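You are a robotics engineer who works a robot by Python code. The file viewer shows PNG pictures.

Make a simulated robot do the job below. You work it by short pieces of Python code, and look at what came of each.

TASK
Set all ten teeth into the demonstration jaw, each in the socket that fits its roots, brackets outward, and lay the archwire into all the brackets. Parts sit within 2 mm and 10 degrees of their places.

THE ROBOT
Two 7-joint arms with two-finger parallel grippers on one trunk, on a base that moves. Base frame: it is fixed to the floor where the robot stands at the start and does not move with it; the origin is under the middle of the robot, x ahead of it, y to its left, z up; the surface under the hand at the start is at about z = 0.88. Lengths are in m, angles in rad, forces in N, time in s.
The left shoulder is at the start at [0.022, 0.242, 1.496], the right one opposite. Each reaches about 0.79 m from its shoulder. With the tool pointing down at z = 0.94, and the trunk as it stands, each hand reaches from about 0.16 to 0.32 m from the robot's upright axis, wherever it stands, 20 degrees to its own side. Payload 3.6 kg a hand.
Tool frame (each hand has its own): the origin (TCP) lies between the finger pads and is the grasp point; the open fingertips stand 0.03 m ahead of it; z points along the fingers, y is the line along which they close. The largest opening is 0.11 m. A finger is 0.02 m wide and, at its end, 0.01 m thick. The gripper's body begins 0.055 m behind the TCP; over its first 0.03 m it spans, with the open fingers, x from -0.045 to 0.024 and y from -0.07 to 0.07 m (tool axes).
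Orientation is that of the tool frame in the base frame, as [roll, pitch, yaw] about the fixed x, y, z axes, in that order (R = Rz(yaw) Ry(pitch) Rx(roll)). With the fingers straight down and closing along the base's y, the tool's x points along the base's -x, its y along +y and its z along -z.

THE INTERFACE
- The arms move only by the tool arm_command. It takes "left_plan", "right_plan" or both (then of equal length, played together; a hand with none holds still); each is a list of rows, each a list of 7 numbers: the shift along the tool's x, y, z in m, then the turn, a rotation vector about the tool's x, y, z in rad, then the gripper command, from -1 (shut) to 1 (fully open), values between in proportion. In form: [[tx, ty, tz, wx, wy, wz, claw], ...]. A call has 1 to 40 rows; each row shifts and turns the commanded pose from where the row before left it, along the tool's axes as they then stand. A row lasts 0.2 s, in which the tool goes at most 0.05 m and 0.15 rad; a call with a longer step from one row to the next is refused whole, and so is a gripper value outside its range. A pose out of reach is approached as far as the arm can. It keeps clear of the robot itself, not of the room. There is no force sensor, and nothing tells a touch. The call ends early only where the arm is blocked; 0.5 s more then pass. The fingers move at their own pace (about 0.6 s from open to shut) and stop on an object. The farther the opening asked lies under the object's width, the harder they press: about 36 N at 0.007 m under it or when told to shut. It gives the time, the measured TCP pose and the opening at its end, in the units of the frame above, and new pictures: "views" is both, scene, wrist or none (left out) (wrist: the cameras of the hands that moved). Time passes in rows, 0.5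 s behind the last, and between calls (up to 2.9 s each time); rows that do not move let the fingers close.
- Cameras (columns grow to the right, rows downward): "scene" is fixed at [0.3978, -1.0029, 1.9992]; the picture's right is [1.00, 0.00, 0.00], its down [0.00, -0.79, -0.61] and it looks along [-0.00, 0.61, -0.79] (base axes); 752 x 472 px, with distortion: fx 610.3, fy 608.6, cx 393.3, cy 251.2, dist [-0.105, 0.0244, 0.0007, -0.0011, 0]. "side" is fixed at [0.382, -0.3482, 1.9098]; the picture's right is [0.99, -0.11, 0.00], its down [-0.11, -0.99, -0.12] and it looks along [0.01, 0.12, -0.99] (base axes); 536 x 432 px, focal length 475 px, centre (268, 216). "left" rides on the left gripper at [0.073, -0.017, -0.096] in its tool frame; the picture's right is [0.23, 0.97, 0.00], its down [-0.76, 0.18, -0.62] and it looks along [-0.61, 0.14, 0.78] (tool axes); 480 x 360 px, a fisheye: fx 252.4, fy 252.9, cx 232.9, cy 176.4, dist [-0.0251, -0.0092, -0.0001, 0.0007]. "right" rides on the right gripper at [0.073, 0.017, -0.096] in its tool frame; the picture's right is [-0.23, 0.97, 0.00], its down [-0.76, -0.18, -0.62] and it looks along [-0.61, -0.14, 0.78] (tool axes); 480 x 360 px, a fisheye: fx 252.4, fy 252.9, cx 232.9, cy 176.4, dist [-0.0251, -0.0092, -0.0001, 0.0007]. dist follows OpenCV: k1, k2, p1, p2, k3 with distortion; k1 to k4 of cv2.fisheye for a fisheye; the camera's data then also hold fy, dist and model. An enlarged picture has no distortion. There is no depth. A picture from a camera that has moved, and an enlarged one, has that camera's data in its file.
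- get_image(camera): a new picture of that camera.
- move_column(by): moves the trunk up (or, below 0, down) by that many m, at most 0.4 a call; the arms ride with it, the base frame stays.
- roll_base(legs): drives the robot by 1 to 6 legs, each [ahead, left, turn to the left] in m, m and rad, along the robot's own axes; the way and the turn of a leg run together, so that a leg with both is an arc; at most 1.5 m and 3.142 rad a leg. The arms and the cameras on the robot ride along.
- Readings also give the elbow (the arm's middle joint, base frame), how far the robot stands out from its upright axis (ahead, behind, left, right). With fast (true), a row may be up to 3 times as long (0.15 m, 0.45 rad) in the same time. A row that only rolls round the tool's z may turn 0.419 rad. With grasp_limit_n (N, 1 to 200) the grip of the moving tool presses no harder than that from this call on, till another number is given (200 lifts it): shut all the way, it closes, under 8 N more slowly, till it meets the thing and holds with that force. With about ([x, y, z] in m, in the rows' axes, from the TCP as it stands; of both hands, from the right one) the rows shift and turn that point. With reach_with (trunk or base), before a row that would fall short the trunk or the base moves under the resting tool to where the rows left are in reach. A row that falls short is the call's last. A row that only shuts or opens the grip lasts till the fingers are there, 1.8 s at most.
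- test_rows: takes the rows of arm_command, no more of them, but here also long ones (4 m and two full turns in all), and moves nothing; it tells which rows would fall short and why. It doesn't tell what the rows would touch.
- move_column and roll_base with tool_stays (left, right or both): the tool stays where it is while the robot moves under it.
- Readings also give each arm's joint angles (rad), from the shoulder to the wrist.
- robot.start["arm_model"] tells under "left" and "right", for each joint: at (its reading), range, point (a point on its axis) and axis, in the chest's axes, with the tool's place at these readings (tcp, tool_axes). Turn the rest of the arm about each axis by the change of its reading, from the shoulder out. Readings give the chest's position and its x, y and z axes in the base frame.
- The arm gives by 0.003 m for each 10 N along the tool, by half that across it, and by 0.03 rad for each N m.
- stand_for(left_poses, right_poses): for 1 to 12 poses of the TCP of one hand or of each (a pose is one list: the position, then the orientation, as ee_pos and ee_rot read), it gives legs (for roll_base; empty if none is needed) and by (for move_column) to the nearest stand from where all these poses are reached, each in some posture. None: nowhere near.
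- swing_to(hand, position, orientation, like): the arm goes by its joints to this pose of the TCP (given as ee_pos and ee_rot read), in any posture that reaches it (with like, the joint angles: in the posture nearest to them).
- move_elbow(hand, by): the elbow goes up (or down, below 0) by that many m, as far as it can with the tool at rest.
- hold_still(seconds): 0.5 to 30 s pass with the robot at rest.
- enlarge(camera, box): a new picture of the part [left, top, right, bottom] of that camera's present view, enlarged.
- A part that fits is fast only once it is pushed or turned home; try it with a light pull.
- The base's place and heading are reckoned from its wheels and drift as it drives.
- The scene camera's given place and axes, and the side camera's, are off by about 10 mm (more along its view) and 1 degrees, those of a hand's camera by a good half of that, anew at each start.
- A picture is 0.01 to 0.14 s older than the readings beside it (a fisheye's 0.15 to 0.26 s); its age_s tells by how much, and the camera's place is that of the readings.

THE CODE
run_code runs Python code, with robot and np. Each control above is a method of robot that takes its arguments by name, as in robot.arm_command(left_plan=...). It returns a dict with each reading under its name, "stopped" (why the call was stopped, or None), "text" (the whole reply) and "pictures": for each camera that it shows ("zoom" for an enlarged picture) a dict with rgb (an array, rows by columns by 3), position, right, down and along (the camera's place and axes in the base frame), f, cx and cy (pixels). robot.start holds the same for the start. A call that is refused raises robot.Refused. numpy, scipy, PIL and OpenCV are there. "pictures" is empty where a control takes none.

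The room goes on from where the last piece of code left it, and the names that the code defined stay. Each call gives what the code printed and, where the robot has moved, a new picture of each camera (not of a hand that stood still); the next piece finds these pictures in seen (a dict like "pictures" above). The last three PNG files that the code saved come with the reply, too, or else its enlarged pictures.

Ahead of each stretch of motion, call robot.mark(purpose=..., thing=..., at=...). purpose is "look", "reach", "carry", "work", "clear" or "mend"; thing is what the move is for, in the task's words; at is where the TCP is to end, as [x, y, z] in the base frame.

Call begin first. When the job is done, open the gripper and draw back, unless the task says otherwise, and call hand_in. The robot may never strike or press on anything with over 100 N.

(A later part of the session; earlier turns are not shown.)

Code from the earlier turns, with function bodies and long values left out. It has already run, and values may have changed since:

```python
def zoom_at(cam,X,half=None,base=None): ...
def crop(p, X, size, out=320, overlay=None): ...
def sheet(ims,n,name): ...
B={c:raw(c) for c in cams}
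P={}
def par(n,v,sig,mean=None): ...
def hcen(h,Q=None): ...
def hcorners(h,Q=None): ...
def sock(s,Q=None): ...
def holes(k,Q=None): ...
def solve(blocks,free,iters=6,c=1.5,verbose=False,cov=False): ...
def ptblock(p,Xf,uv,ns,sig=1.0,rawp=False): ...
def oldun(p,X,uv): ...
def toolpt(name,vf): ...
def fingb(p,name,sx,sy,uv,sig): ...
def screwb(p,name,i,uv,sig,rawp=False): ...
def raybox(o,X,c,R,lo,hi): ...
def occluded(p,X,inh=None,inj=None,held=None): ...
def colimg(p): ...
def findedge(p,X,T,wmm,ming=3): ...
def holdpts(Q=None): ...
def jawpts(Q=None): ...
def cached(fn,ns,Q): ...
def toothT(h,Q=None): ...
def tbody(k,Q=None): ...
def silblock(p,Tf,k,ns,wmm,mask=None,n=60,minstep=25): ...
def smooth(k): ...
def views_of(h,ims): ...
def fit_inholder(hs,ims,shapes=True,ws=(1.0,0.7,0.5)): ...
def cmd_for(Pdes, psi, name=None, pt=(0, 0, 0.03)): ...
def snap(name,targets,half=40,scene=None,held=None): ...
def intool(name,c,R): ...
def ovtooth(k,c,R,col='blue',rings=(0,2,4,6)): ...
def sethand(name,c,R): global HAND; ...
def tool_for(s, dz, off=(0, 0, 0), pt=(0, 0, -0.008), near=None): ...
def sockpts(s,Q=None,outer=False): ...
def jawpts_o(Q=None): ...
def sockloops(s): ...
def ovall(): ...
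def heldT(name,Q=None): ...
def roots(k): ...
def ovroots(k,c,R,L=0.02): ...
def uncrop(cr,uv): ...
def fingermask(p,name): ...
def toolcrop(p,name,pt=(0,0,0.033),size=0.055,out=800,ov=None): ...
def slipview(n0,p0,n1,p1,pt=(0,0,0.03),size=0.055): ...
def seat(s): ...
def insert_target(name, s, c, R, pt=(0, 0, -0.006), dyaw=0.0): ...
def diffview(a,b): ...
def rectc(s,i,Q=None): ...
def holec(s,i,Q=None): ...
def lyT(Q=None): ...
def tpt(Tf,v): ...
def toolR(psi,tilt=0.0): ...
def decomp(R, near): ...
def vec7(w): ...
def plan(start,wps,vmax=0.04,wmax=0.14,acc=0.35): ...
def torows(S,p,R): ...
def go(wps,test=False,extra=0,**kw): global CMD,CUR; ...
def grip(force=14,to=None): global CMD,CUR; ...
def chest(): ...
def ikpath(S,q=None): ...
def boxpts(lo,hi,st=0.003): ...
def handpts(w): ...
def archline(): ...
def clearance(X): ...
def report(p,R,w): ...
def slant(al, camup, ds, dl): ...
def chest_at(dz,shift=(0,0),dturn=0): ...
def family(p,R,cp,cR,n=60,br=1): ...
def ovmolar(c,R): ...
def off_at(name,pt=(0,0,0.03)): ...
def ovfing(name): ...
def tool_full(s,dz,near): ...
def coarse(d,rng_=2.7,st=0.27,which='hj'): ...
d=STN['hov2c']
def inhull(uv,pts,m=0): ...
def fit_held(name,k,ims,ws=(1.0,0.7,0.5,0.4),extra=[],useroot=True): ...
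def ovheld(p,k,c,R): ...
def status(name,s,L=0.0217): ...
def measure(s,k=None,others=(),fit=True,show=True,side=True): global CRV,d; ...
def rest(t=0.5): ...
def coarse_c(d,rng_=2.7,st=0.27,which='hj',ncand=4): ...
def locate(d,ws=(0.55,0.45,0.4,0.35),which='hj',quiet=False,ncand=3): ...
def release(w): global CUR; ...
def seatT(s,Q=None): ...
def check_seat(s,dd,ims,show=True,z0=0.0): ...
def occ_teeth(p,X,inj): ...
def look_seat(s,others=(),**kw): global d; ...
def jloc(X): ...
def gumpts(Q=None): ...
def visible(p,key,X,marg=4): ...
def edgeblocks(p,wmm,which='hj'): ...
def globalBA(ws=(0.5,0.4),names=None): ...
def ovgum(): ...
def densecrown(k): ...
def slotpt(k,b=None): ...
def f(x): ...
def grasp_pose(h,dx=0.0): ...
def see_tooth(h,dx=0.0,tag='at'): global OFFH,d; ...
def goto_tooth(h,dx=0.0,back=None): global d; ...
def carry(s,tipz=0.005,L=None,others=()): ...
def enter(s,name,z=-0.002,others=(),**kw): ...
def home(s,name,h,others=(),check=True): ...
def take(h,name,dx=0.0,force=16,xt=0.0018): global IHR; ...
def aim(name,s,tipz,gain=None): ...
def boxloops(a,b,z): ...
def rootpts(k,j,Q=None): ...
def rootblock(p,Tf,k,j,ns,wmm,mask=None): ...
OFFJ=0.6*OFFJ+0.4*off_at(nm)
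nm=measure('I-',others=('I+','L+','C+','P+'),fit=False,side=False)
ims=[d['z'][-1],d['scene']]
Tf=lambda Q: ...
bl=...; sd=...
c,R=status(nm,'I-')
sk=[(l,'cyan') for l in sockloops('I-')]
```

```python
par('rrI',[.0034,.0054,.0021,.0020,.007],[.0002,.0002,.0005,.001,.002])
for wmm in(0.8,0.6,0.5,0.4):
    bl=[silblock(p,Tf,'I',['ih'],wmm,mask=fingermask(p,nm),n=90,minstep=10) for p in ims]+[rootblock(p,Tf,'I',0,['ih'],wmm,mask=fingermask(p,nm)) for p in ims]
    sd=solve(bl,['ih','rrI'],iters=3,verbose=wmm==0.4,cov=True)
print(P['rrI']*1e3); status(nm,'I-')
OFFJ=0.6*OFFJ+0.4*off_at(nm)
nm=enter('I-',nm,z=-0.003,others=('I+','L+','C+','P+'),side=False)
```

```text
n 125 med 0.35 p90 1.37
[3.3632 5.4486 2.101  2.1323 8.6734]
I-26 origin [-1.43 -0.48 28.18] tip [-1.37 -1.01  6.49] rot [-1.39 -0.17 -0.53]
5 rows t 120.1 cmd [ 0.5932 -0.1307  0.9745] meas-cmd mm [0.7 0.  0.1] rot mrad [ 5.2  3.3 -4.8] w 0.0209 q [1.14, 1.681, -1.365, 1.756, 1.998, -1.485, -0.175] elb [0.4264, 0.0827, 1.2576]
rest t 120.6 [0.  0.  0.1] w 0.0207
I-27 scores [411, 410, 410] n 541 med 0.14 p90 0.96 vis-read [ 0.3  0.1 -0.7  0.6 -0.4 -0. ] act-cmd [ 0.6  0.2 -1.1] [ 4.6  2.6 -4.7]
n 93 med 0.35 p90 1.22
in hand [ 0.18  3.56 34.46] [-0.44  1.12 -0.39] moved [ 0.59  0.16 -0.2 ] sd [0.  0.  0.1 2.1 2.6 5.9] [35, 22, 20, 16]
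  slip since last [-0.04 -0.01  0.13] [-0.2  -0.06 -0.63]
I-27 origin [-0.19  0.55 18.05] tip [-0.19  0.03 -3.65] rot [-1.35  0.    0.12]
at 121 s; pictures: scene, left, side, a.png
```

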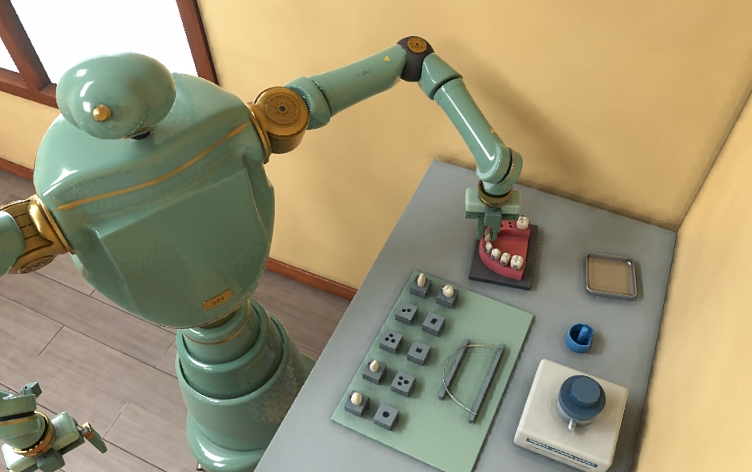

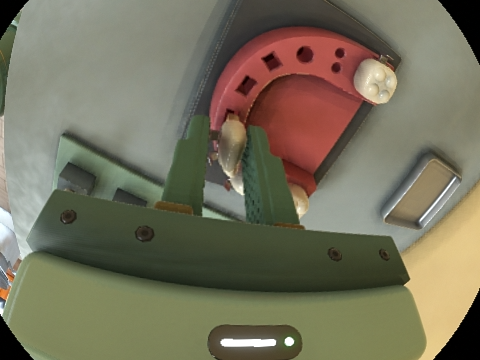

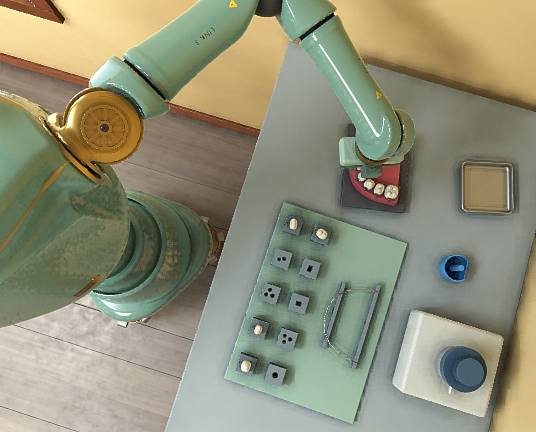

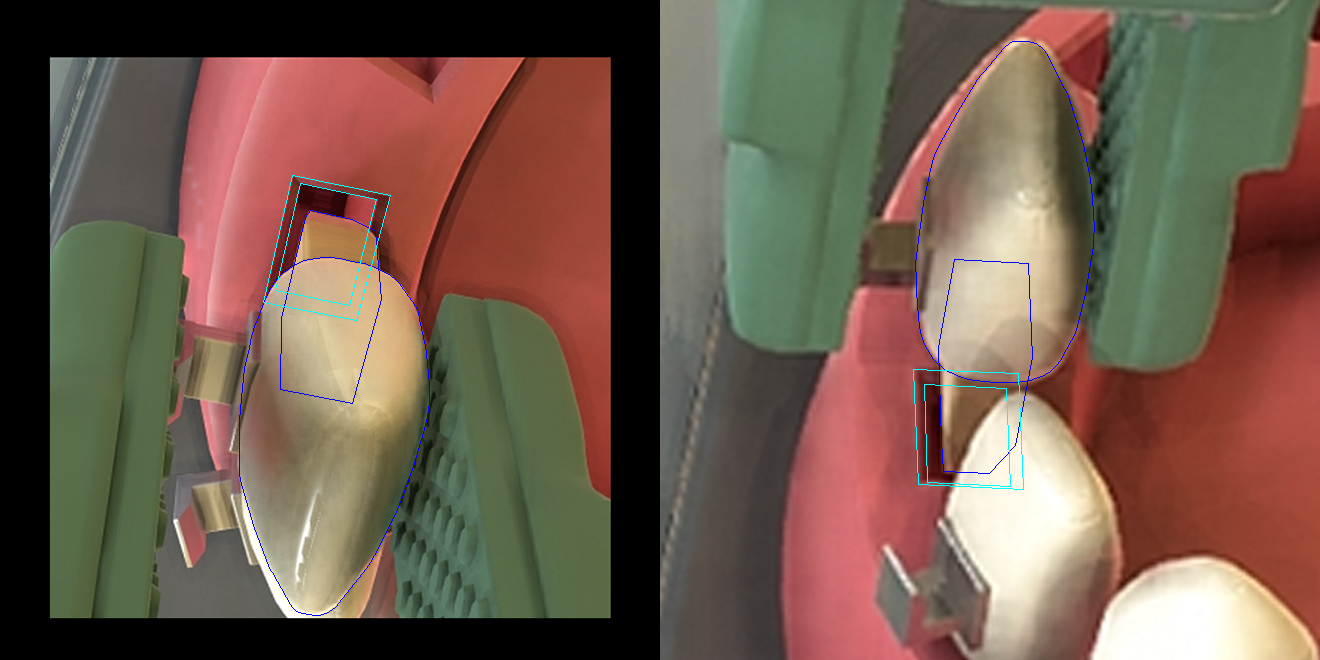

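```python
home('I-',nm,3,others=('I+','L+','C+','P+'))
```

```text
6 rows t 122.1 cmd [ 0.5932 -0.1307  0.9568] meas-cmd mm [2.1 0.9 1. ] rot mrad [ 5.  -0.8 -4.8] w 0.0206 q [1.115, 1.667, -1.391, 1.745, 1.96, -1.421, -0.194] elb [0.4284, 0.0817, 1.2556]
released t 122.7 w 0.0278 None
I-s28 scores [338, 337, 337] n 434 med 0.15 p90 0.58 vis-read [ 0.5  0.6 -0.2 -0.6  0.3 -0.1] act-cmd [-0.8  0.7 -0.7] [-3.4  0.3 -5.3]
n 92 med 0.42 p90 1.03
SEAT I- [ 0.25 -0.12  0.04] [-0.6 -0.4 -0.2] sd [0.1 0.1 0.1 8.  3.4 6.6] [48, 44, 0]
at 123 s; pictures: scene, left, side, a.png
```

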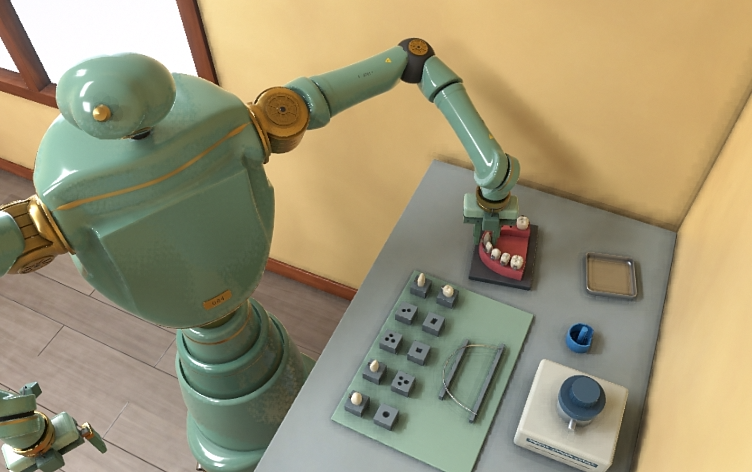

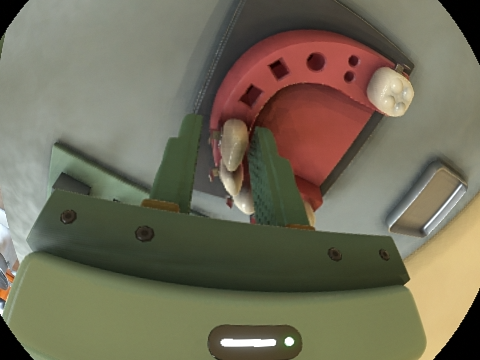

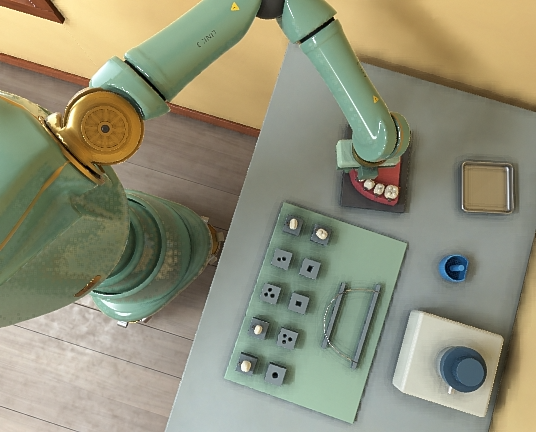

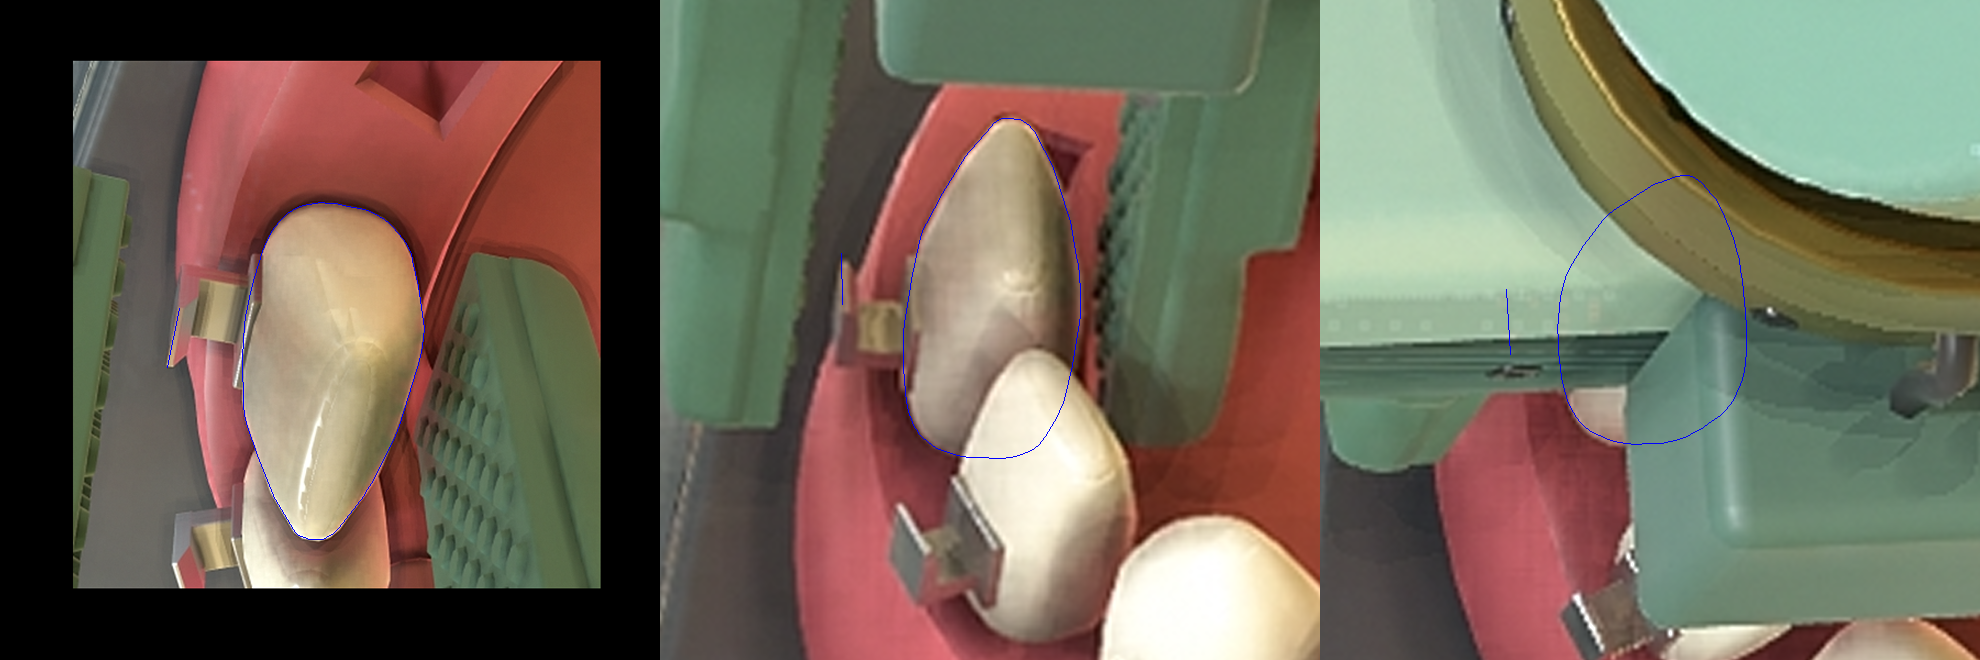

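```python
nm=goto_tooth(0,dx=0.0)
```

```text
13 rows t 125.6 cmd [ 0.4459 -0.235   0.9457] meas-cmd mm [ 1.9  0.  -0.8] rot mrad [-2.7 -3.1  2.9] w 0.0317 q [1.031, 1.482, -1.332, 2.206, 1.731, -1.532, 0.358] elb [0.4492, 0.04, 1.2248]
rest t 126.1 [-0.1 -0.1  0.5] w 0.0317
at0_29 scores [20, 19, 12] n 28 med 0.16 p90 1.00 vis-read [-0.5  0.1  0.6  0.1 -0.3  0.2] act-cmd [ 0.9  0.6 -0.6] [-2.7 -2.7  2.3]
tip off grasp (tool axes) [0.44 0.84 0.74] tooth in tool (array([-0.44,  2.45, 33.77]), array([179.9,   0.1, -89.9]))
at 126 s; pictures: scene, left, side, a.png
```

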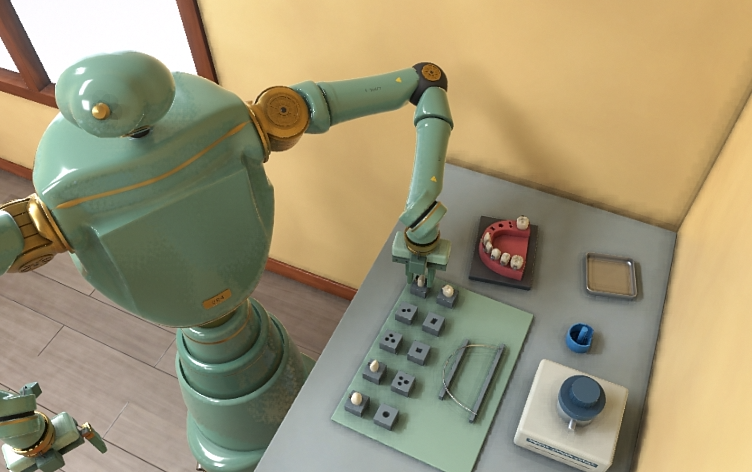

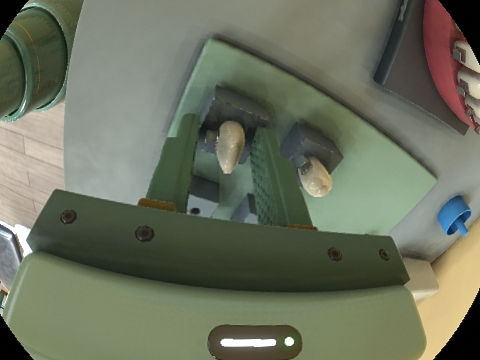

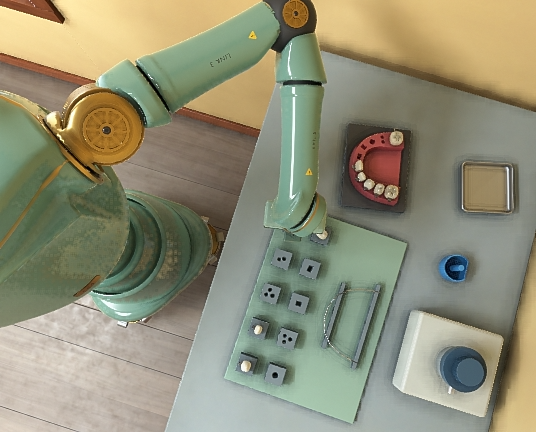

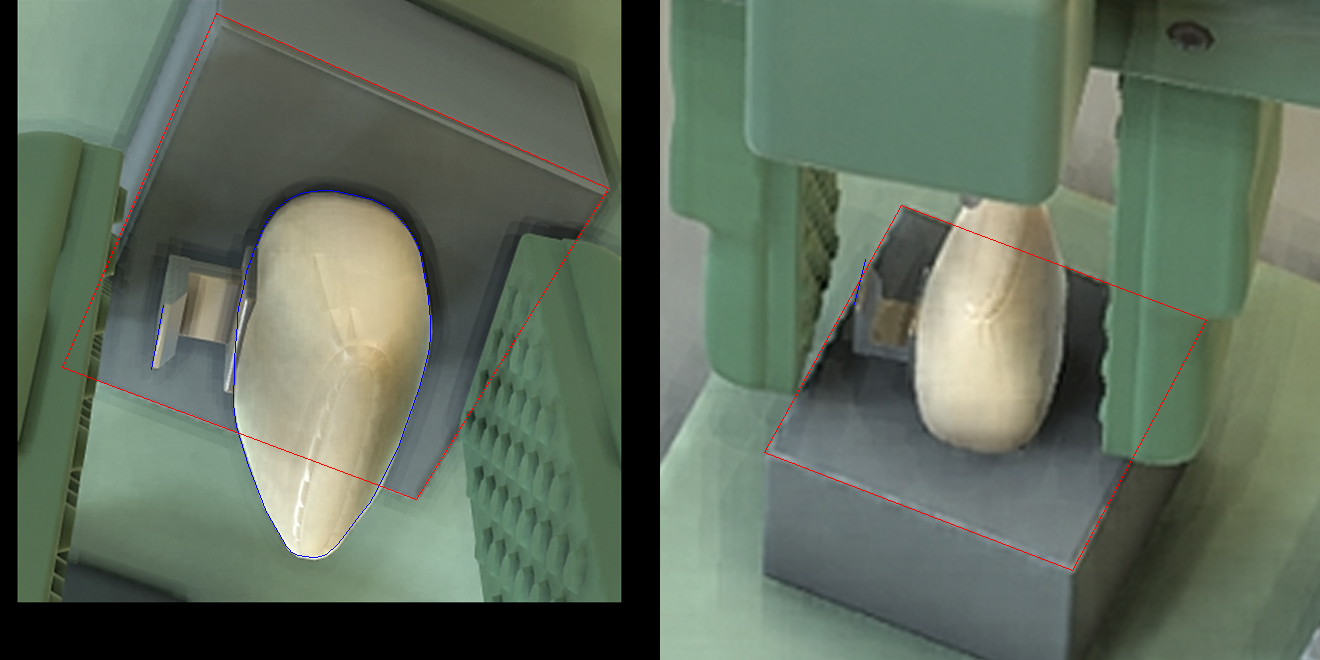

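```python
take(0,nm)
carry('I+',tipz=0.006)
nm=measure('I+',others=('L+','C+','P+'),side=False)
```

```text
t 127.0 w 0.0208 None [1.7 1.2 0.4]
15 rows t 130.4 cmd [ 0.5994 -0.1051  0.9837] meas-cmd mm [ 1.1 -0.6 -1.1] rot mrad [-1.2  2.2 -3.4] w 0.0207 q [1.129, 1.749, -1.347, 1.745, 2.042, -1.482, -0.602] elb [0.4143, 0.0967, 1.263]
rest t 130.9 [-0.1  0.   0.2] w 0.0207
I+30 scores [307, 307, 305] n 435 med 0.23 p90 0.83 vis-read [-0.3  0.4  0.1 -0.2 -0.1  0.8] act-cmd [ 0.5 -0.1 -0.8] [-1.8  2.6 -2.8]
n 102 med 0.33 p90 1.3
in hand [-0.15  3.5  34.92] [0.46 1.23 0.23] moved [-0.14  0.1   0.44] sd [0.  0.  0.1 1.8 2.8 5.1] [33, 34, 21, 14]
  slip since last [-0.14  0.1   0.44] [0.46 1.23 0.23]
I+30 origin [-0.68  0.92 27.11] tip [-0.43  0.46  5.42] rot [-1.22 -0.66 -0.39]
at 131 s; pictures: scene, left, side, a.png
```

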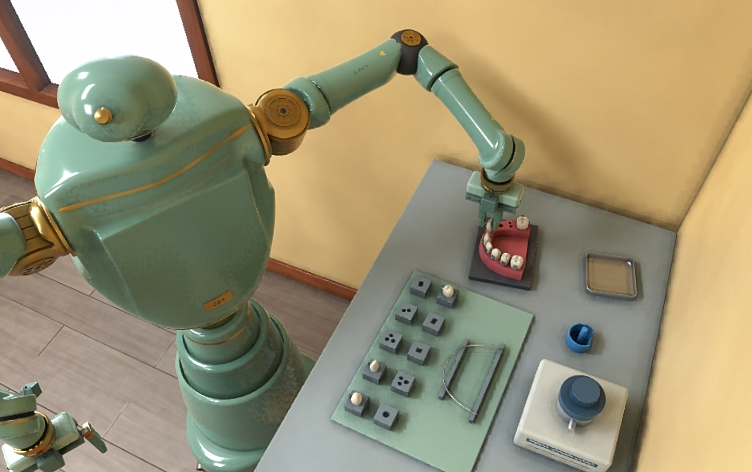

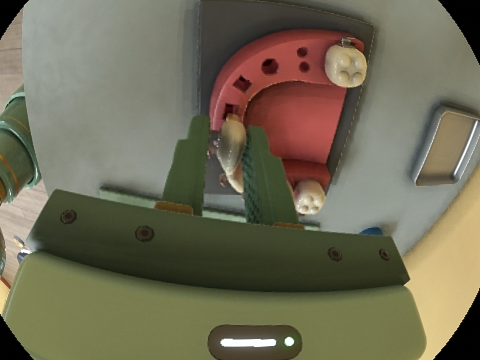

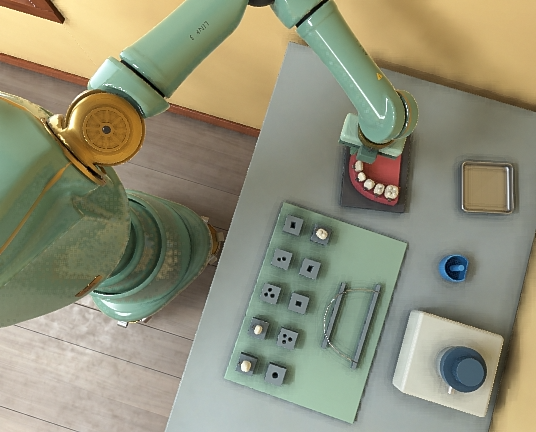

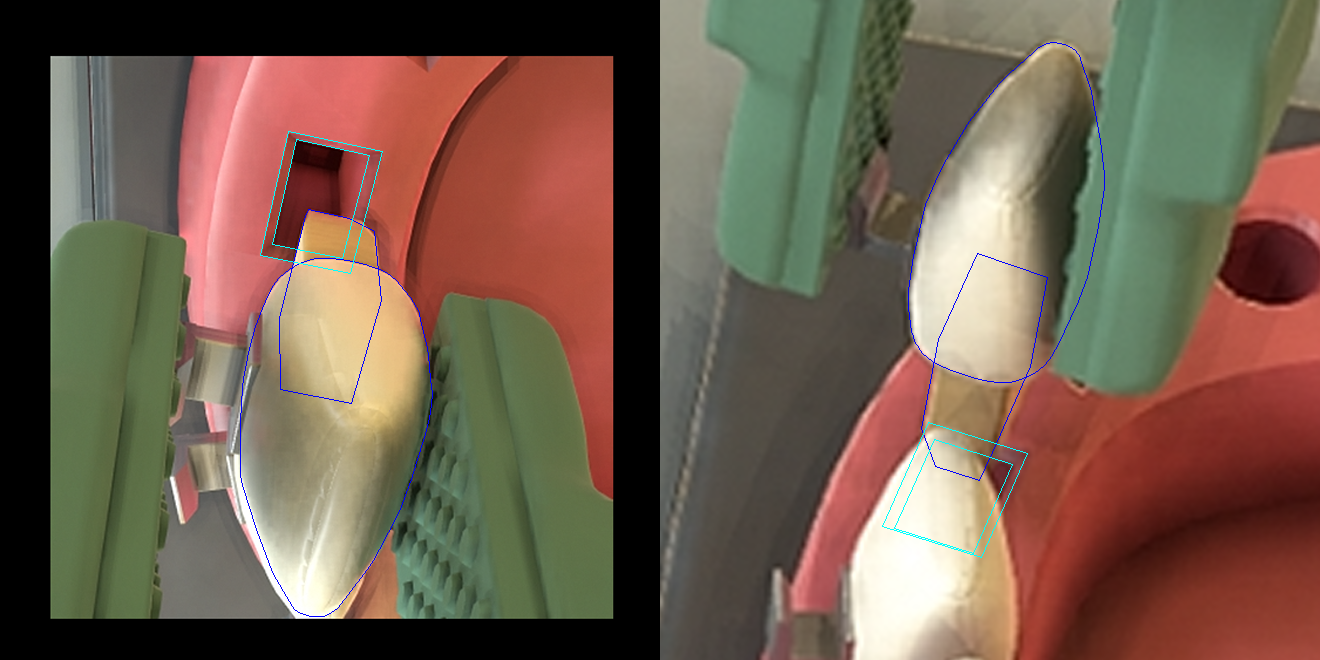

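```python
OFFJ=0.6*OFFJ+0.4*off_at(nm)
nm=enter('I+',nm,z=-0.0035,others=('L+','C+','P+'),side=False)
```

```text
5 rows t 132.3 cmd [ 0.5993 -0.1048  0.9748] meas-cmd mm [ 0.9  0.8 -0. ] rot mrad [-1.2  2.2 -1.4] w 0.0207 q [1.119, 1.742, -1.365, 1.74, 2.025, -1.449, -0.614] elb [0.4146, 0.098, 1.2621]
rest t 132.8 [-0.2  0.  -0.1] w 0.0207
I+31 scores [326, 325, 325] n 416 med 0.17 p90 0.61 vis-read [ 0.1 -0.2 -0.2 -0.2 -0.1  0.9] act-cmd [ 0.4  0.2 -0.5] [-2.3  2.4 -2.4]
n 99 med 0.25 p90 1.07
in hand [-0.18  3.48 34.99] [0.48 1.38 0.62] moved [-0.17  0.08  0.51] sd [0.  0.  0.1 1.8 2.5 4.7] [40, 33, 21, 5]
  slip since last [-0.03 -0.03  0.07] [0.03 0.15 0.38]
I+31 origin [-0.38  0.59 18.39] tip [-0.13  0.07 -3.3 ] rot [-1.35 -0.67 -0.75]
at 133 s; pictures: scene, left, side, a.png
```

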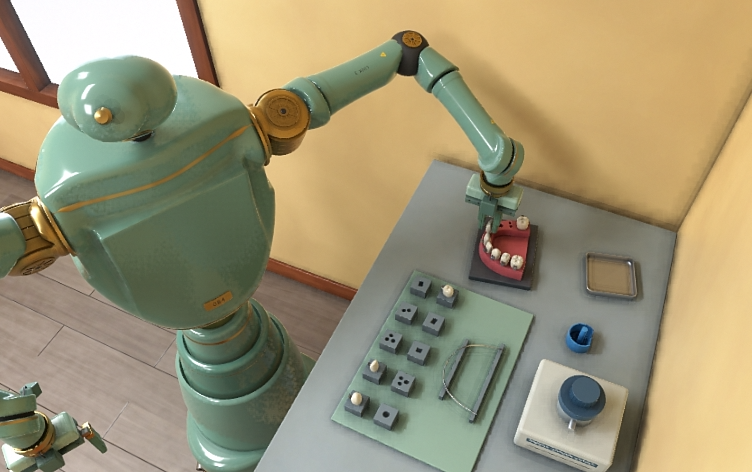

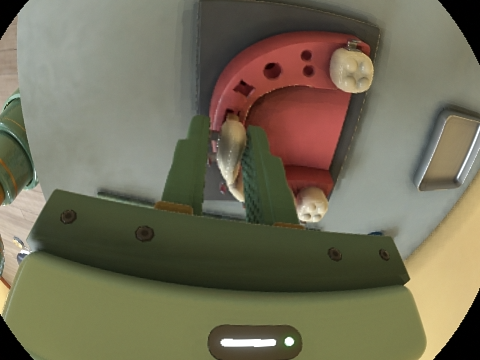

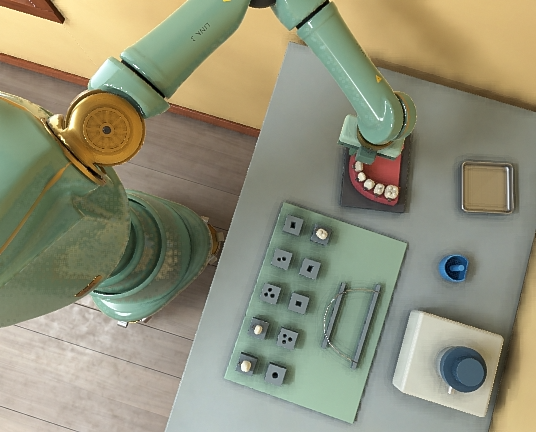

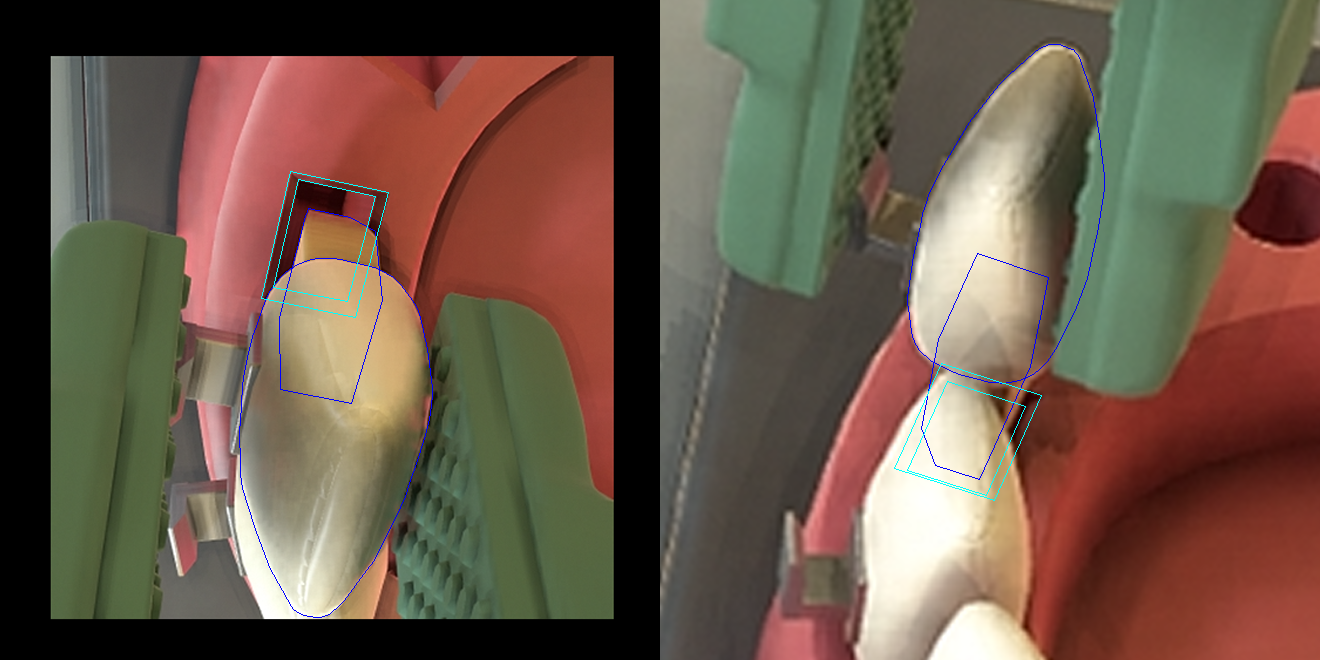

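```python
home('I+',nm,0,others=('L+','C+','P+'))
```

```text
6 rows t 134.4 cmd [ 0.5992 -0.1048  0.9568] meas-cmd mm [ 0.6 -0.1 -0.6] rot mrad [ 0.6  1.5 -3.4] w 0.0207 q [1.098, 1.721, -1.395, 1.721, 1.993, -1.388, -0.637] elb [0.4184, 0.0929, 1.2623]
released t 135.0 w 0.0277 None
I+s32 scores [240, 239, 239] n 331 med 0.20 p90 0.76 vis-read [ 0.6  0.5 -0.3  0.1 -0.2 -0.4] act-cmd [ 0.8  0.2 -0.6] [-1.2  3.9 -3.4]
n 98 med 0.52 p90 1.06
SEAT I+ [-0.11 -0.01 -0.18] [ 0.3  0.1 -0.9] sd [0.  0.1 0.1 8.4 3.4 6.9] [48, 50, 0]
at 135 s; pictures: scene, left, side, a.png
```

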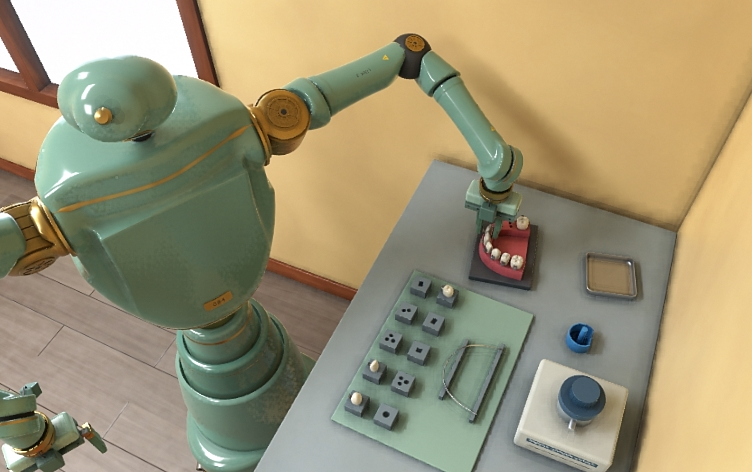

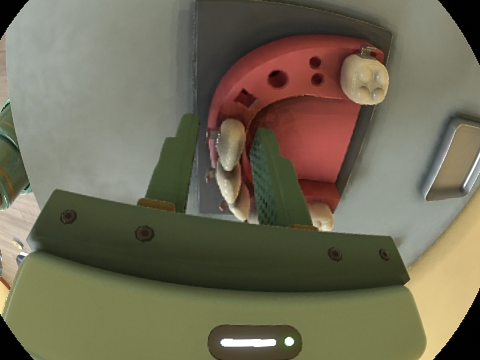

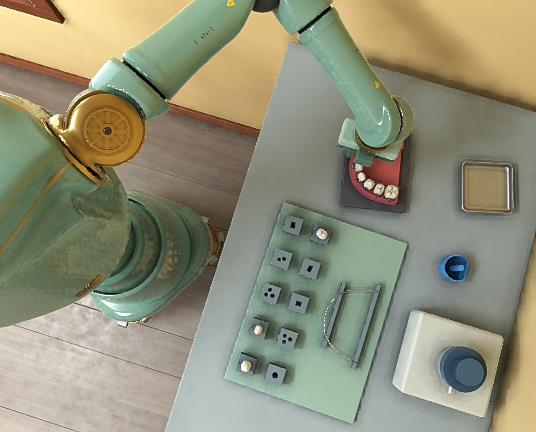

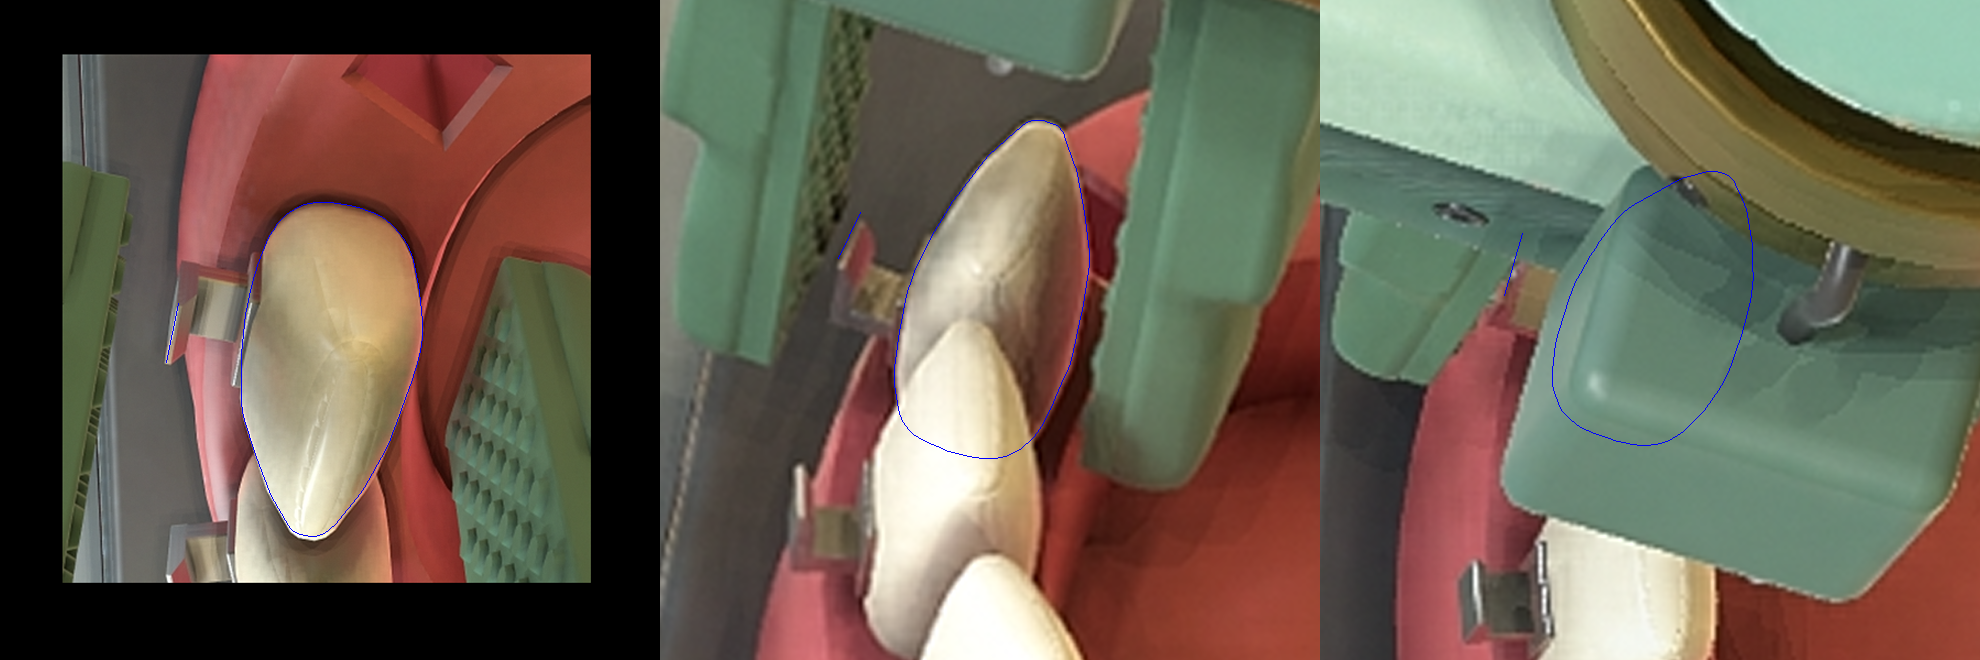

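```python
nm=goto_tooth(6,dx=0.002)
```

```text
19 rows t 139.3 cmd [ 0.3535 -0.4367  0.9462] meas-cmd mm [-0.7  0.5 -0.3] rot mrad [ 1.7  0.8 -0. ] w 0.0307 q [1.251, 0.761, -1.393, 1.922, 1.861, -1.904, 0.534] elb [0.4658, -0.1673, 1.1488]
rest t 139.8 [-0.1  0.   0. ] w 0.0307
at6_33 scores [50, 33, 33] n 94 med 0.33 p90 1.02 vis-read [ 1.5  1.   0.5 -0.7 -0.2 -0.4] act-cmd [-0.5  1.9 -0.2] [ 1.5 -0.9  1. ]
tip off grasp (tool axes) [ 0.39 -1.93 -0.39] tooth in tool (array([-2.4 ,  5.23, 34.89]), array([179.8,  -0.1, -89.9]))
at 140 s; pictures: scene, left, side, a.png
```

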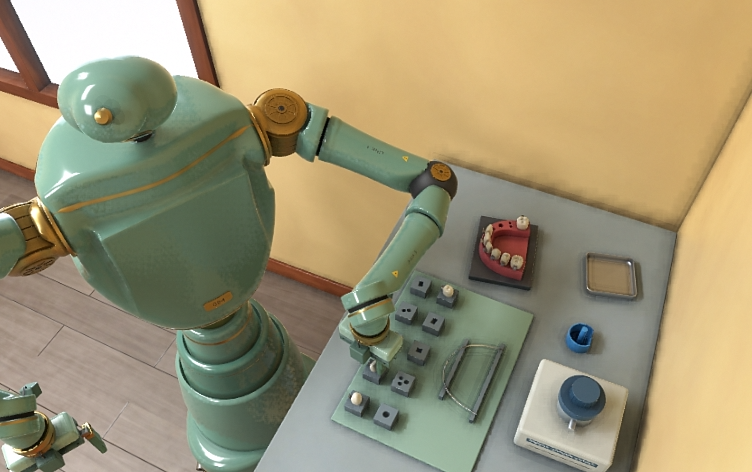

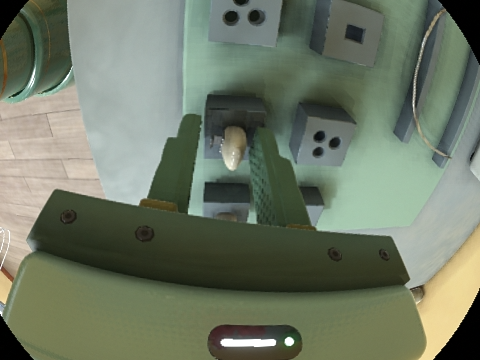

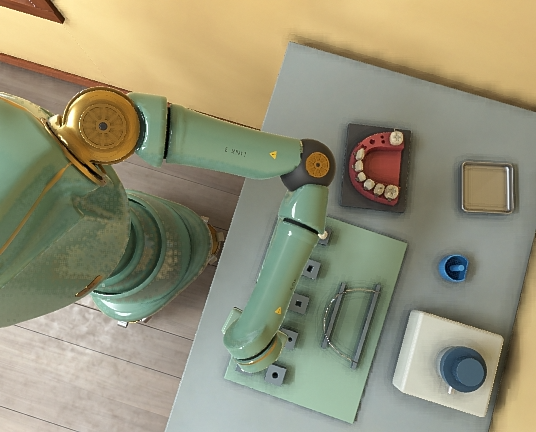

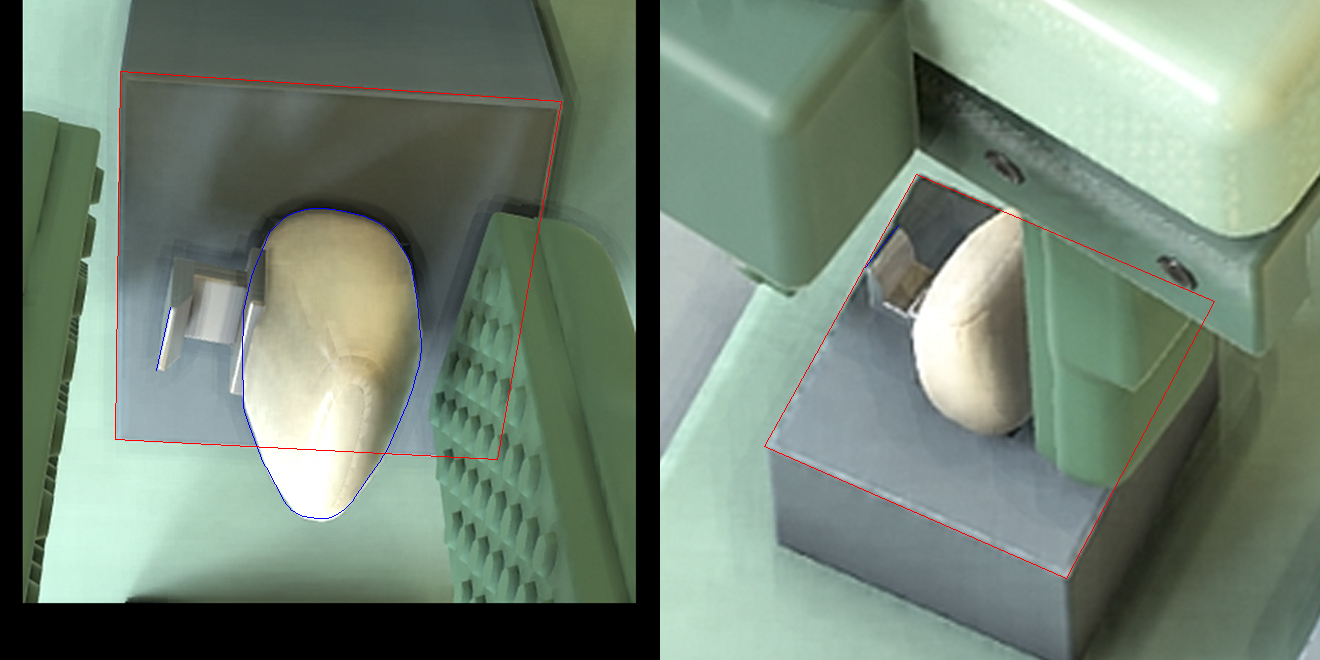

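```python
WPIC=[]
def wire_pics(name):
    out=[]
    for X in([0.52,-0.39,0.904],[0.51,-0.43,0.904],[0.50,-0.48,0.904],[0.56,-0.385,0.904],[0.60,-0.39,0.904],[0.535,-0.52,0.904]):
        for cam in('side','scene'):
            z=zoom_at(cam,np.array(X),base=B[cam]); z['sst']=name; out.append(z)
    return out
WPIC=wire_pics(nm); print([ (p['cam'],p['rgb'].shape,round(p['f'])) for p in WPIC[:2]])
take(6,nm,dx=0.002,xt=0.001)
carry('L+',tipz=0.006)
nm=measure('L+',others=('C+','P+'),side=False)
```

```text
[('side', (432, 536, 3), 2849), ('scene', (472, 752, 3), 3622)]
t 140.6 w 0.02 None [0.1 0.  1.5]
21 rows t 145.2 cmd [ 0.6134 -0.083   0.9838] meas-cmd mm [ 0.3  1.6 -0.2] rot mrad [-4.  -2.5 -0.7] w 0.0197 q [1.159, 1.772, -1.388, 1.686, 2.061, -1.471, -1.1] elb [0.4098, 0.1036, 1.2655]
rest t 145.7 [-0.1 -0.1  0.1] w 0.0197
L+34 scores [263, 263, 262] n 312 med 0.11 p90 0.37 vis-read [ 0.6 -0.1 -0.2  0.1 -0.2 -0.6] act-cmd [-0.   0.8 -0.5] [-3.4 -1.4 -0.5]
n 118 med 0.46 p90 1.41
in hand [-2.39  3.61 35.47] [ 0.11 -0.28  0.  ] moved [-0.36  0.21  0.95] sd [0.  0.  0.1 1.7 2.3 6.8] [43, 25, 28, 22]
  slip since last [-0.36  0.21  0.95] [ 0.11 -0.28  0.  ]
L+34 origin [ 0.24  0.43 26.98] tip [0.16 0.47 5.28] rot [ 0.11  0.21 -0.03]
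at 146 s; pictures: scene, left, side, a.png
```

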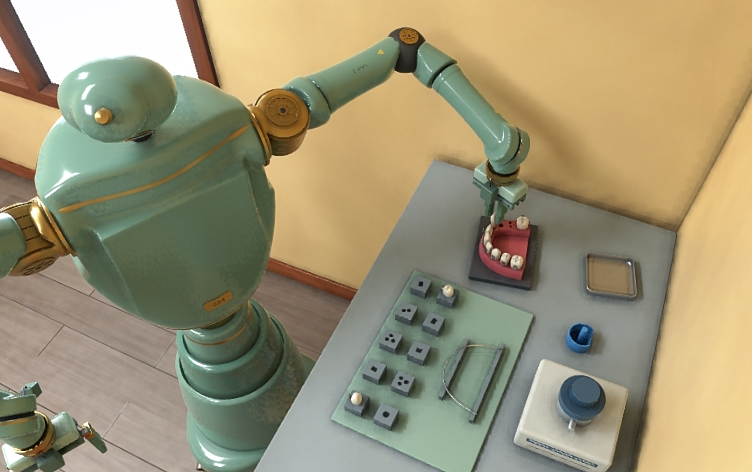

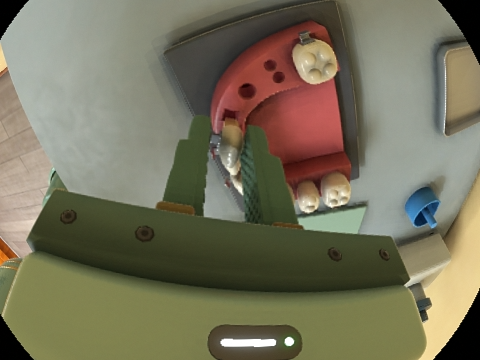

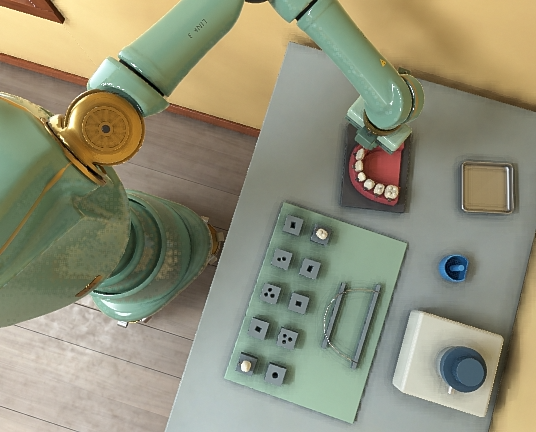

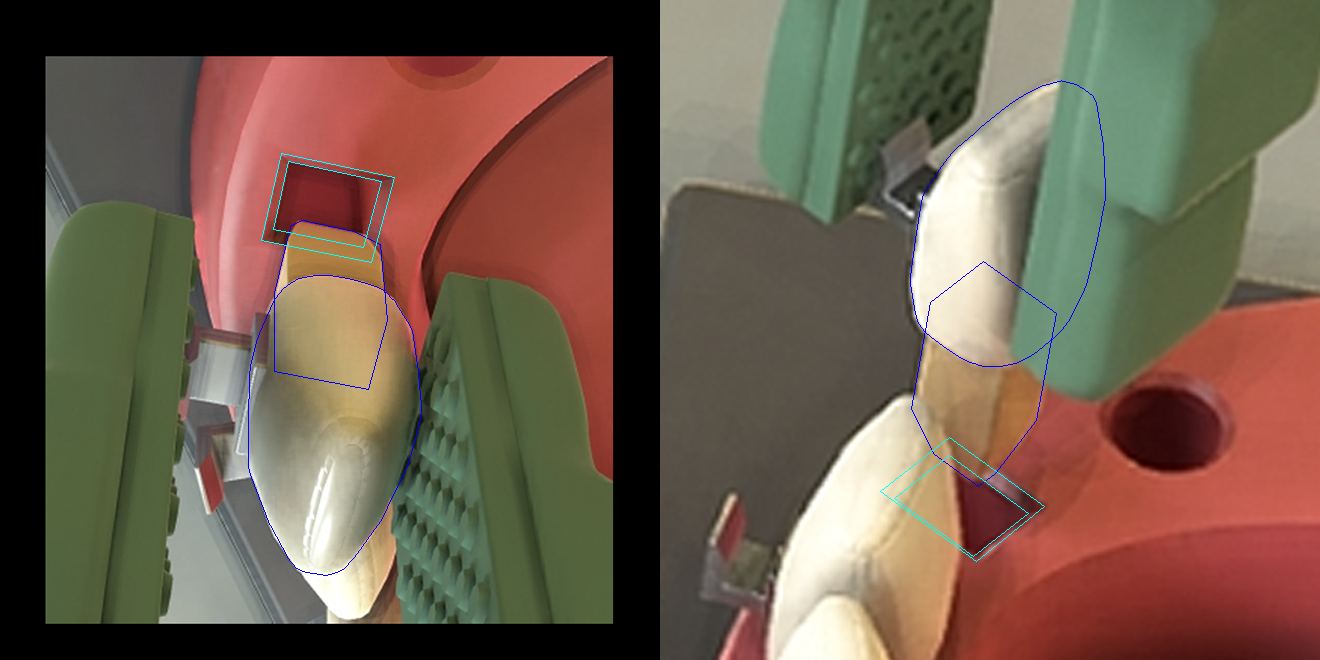

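```python
OFFJ=0.6*OFFJ+0.4*off_at(nm)
nm=enter('L+',nm,z=-0.0035,others=('C+','P+'),side=False)
```

```text
5 rows t 147.0 cmd [ 0.6135 -0.0829  0.9751] meas-cmd mm [-0.   1.1 -0.4] rot mrad [-4.  -2.5 -0.7] w 0.0197 q [1.15, 1.761, -1.403, 1.677, 2.046, -1.438, -1.11] elb [0.4102, 0.1017, 1.2607]
rest t 147.5 [-0.2 -0.1  0.1] w 0.0197
L+35 scores [265, 265, 264] n 315 med 0.12 p90 0.34 vis-read [ 0.6 -0.6  0.1 -0.  -0.1  0. ] act-cmd [-0.1  0.4 -0.5] [-3.5 -2.1 -0.2]
n 104 med 0.42 p90 1.55
in hand [-2.39  3.63 35.45] [ 0.2  -0.17 -0.11] moved [-0.36  0.23  0.94] sd [0.  0.  0.1 1.7 2.3 7.8] [40, 21, 27, 16]
  slip since last [ 0.    0.02 -0.02] [ 0.09  0.11 -0.12]
L+35 origin [-0.16  0.59 18.22] tip [-0.22  0.58 -3.48] rot [-0.03  0.16  0.1 ]
at 148 s; pictures: scene, left, side, a.png
```

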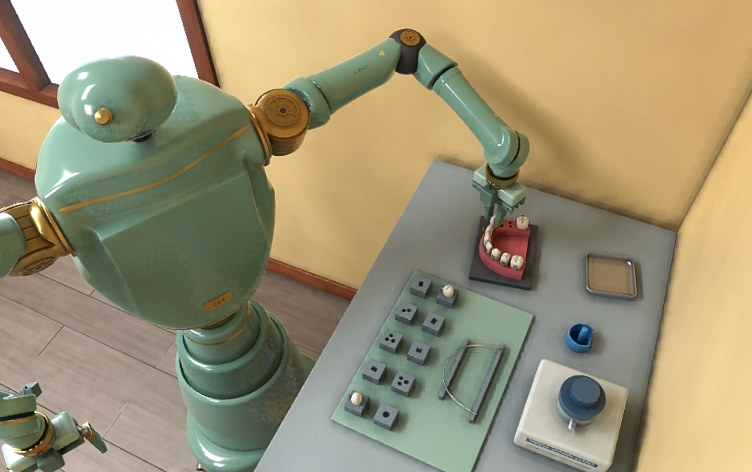

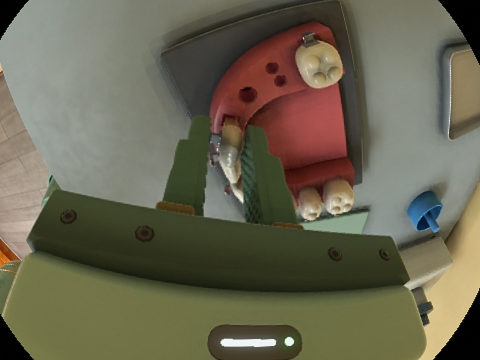

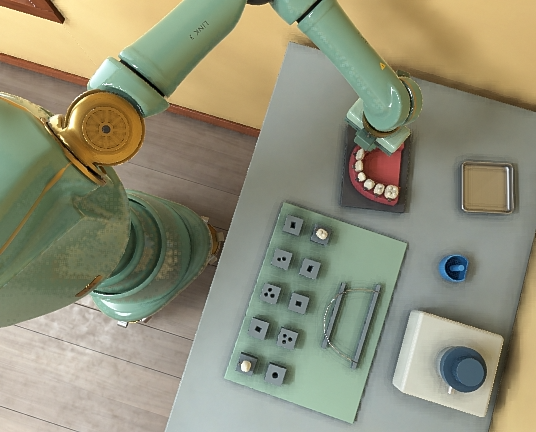

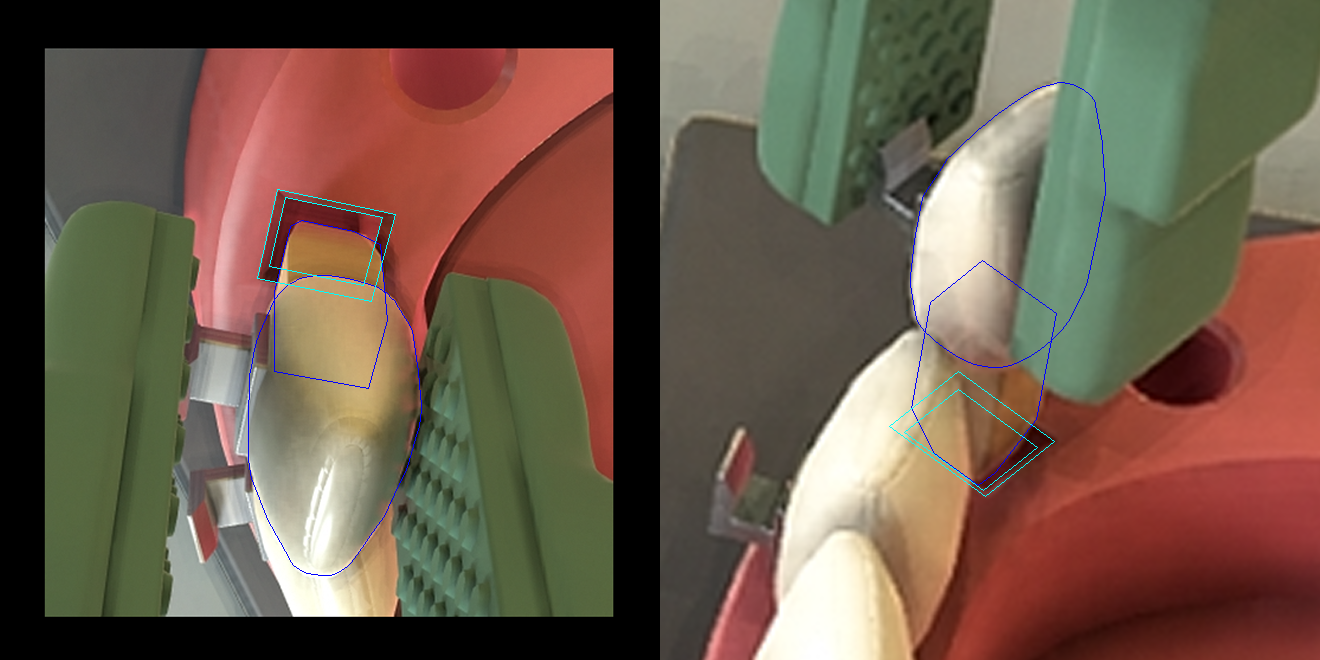

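```python
home('L+',nm,6,others=('C+','P+'))
```

```text
6 rows t 149.2 cmd [ 0.6136 -0.0827  0.9572] meas-cmd mm [ 0.3 -1.2  1.3] rot mrad [ 1.8 -1.   0.3] w 0.0197 q [1.131, 1.74, -1.431, 1.66, 2.019, -1.384, -1.129] elb [0.4157, 0.0974, 1.2585]
released t 149.9 w 0.0287 None
L+s36 scores [178, 178, 178] n 218 med 0.12 p90 0.53 vis-read [ 0.3 -0.5  0.8 -0.2 -0.   0.3] act-cmd [ 0.8 -1.3  0. ] [ 1.  -0.1 -0.8]
n 66 med 0.42 p90 0.85
SEAT L+ [-0.3   0.23 -0.42] [ 1.1  0.4 -0.3] sd [ 0.1  0.1  0.1  8.   4.2 11.2] [45, 21, 0]
at 150 s; pictures: scene, left, side, a.png
```

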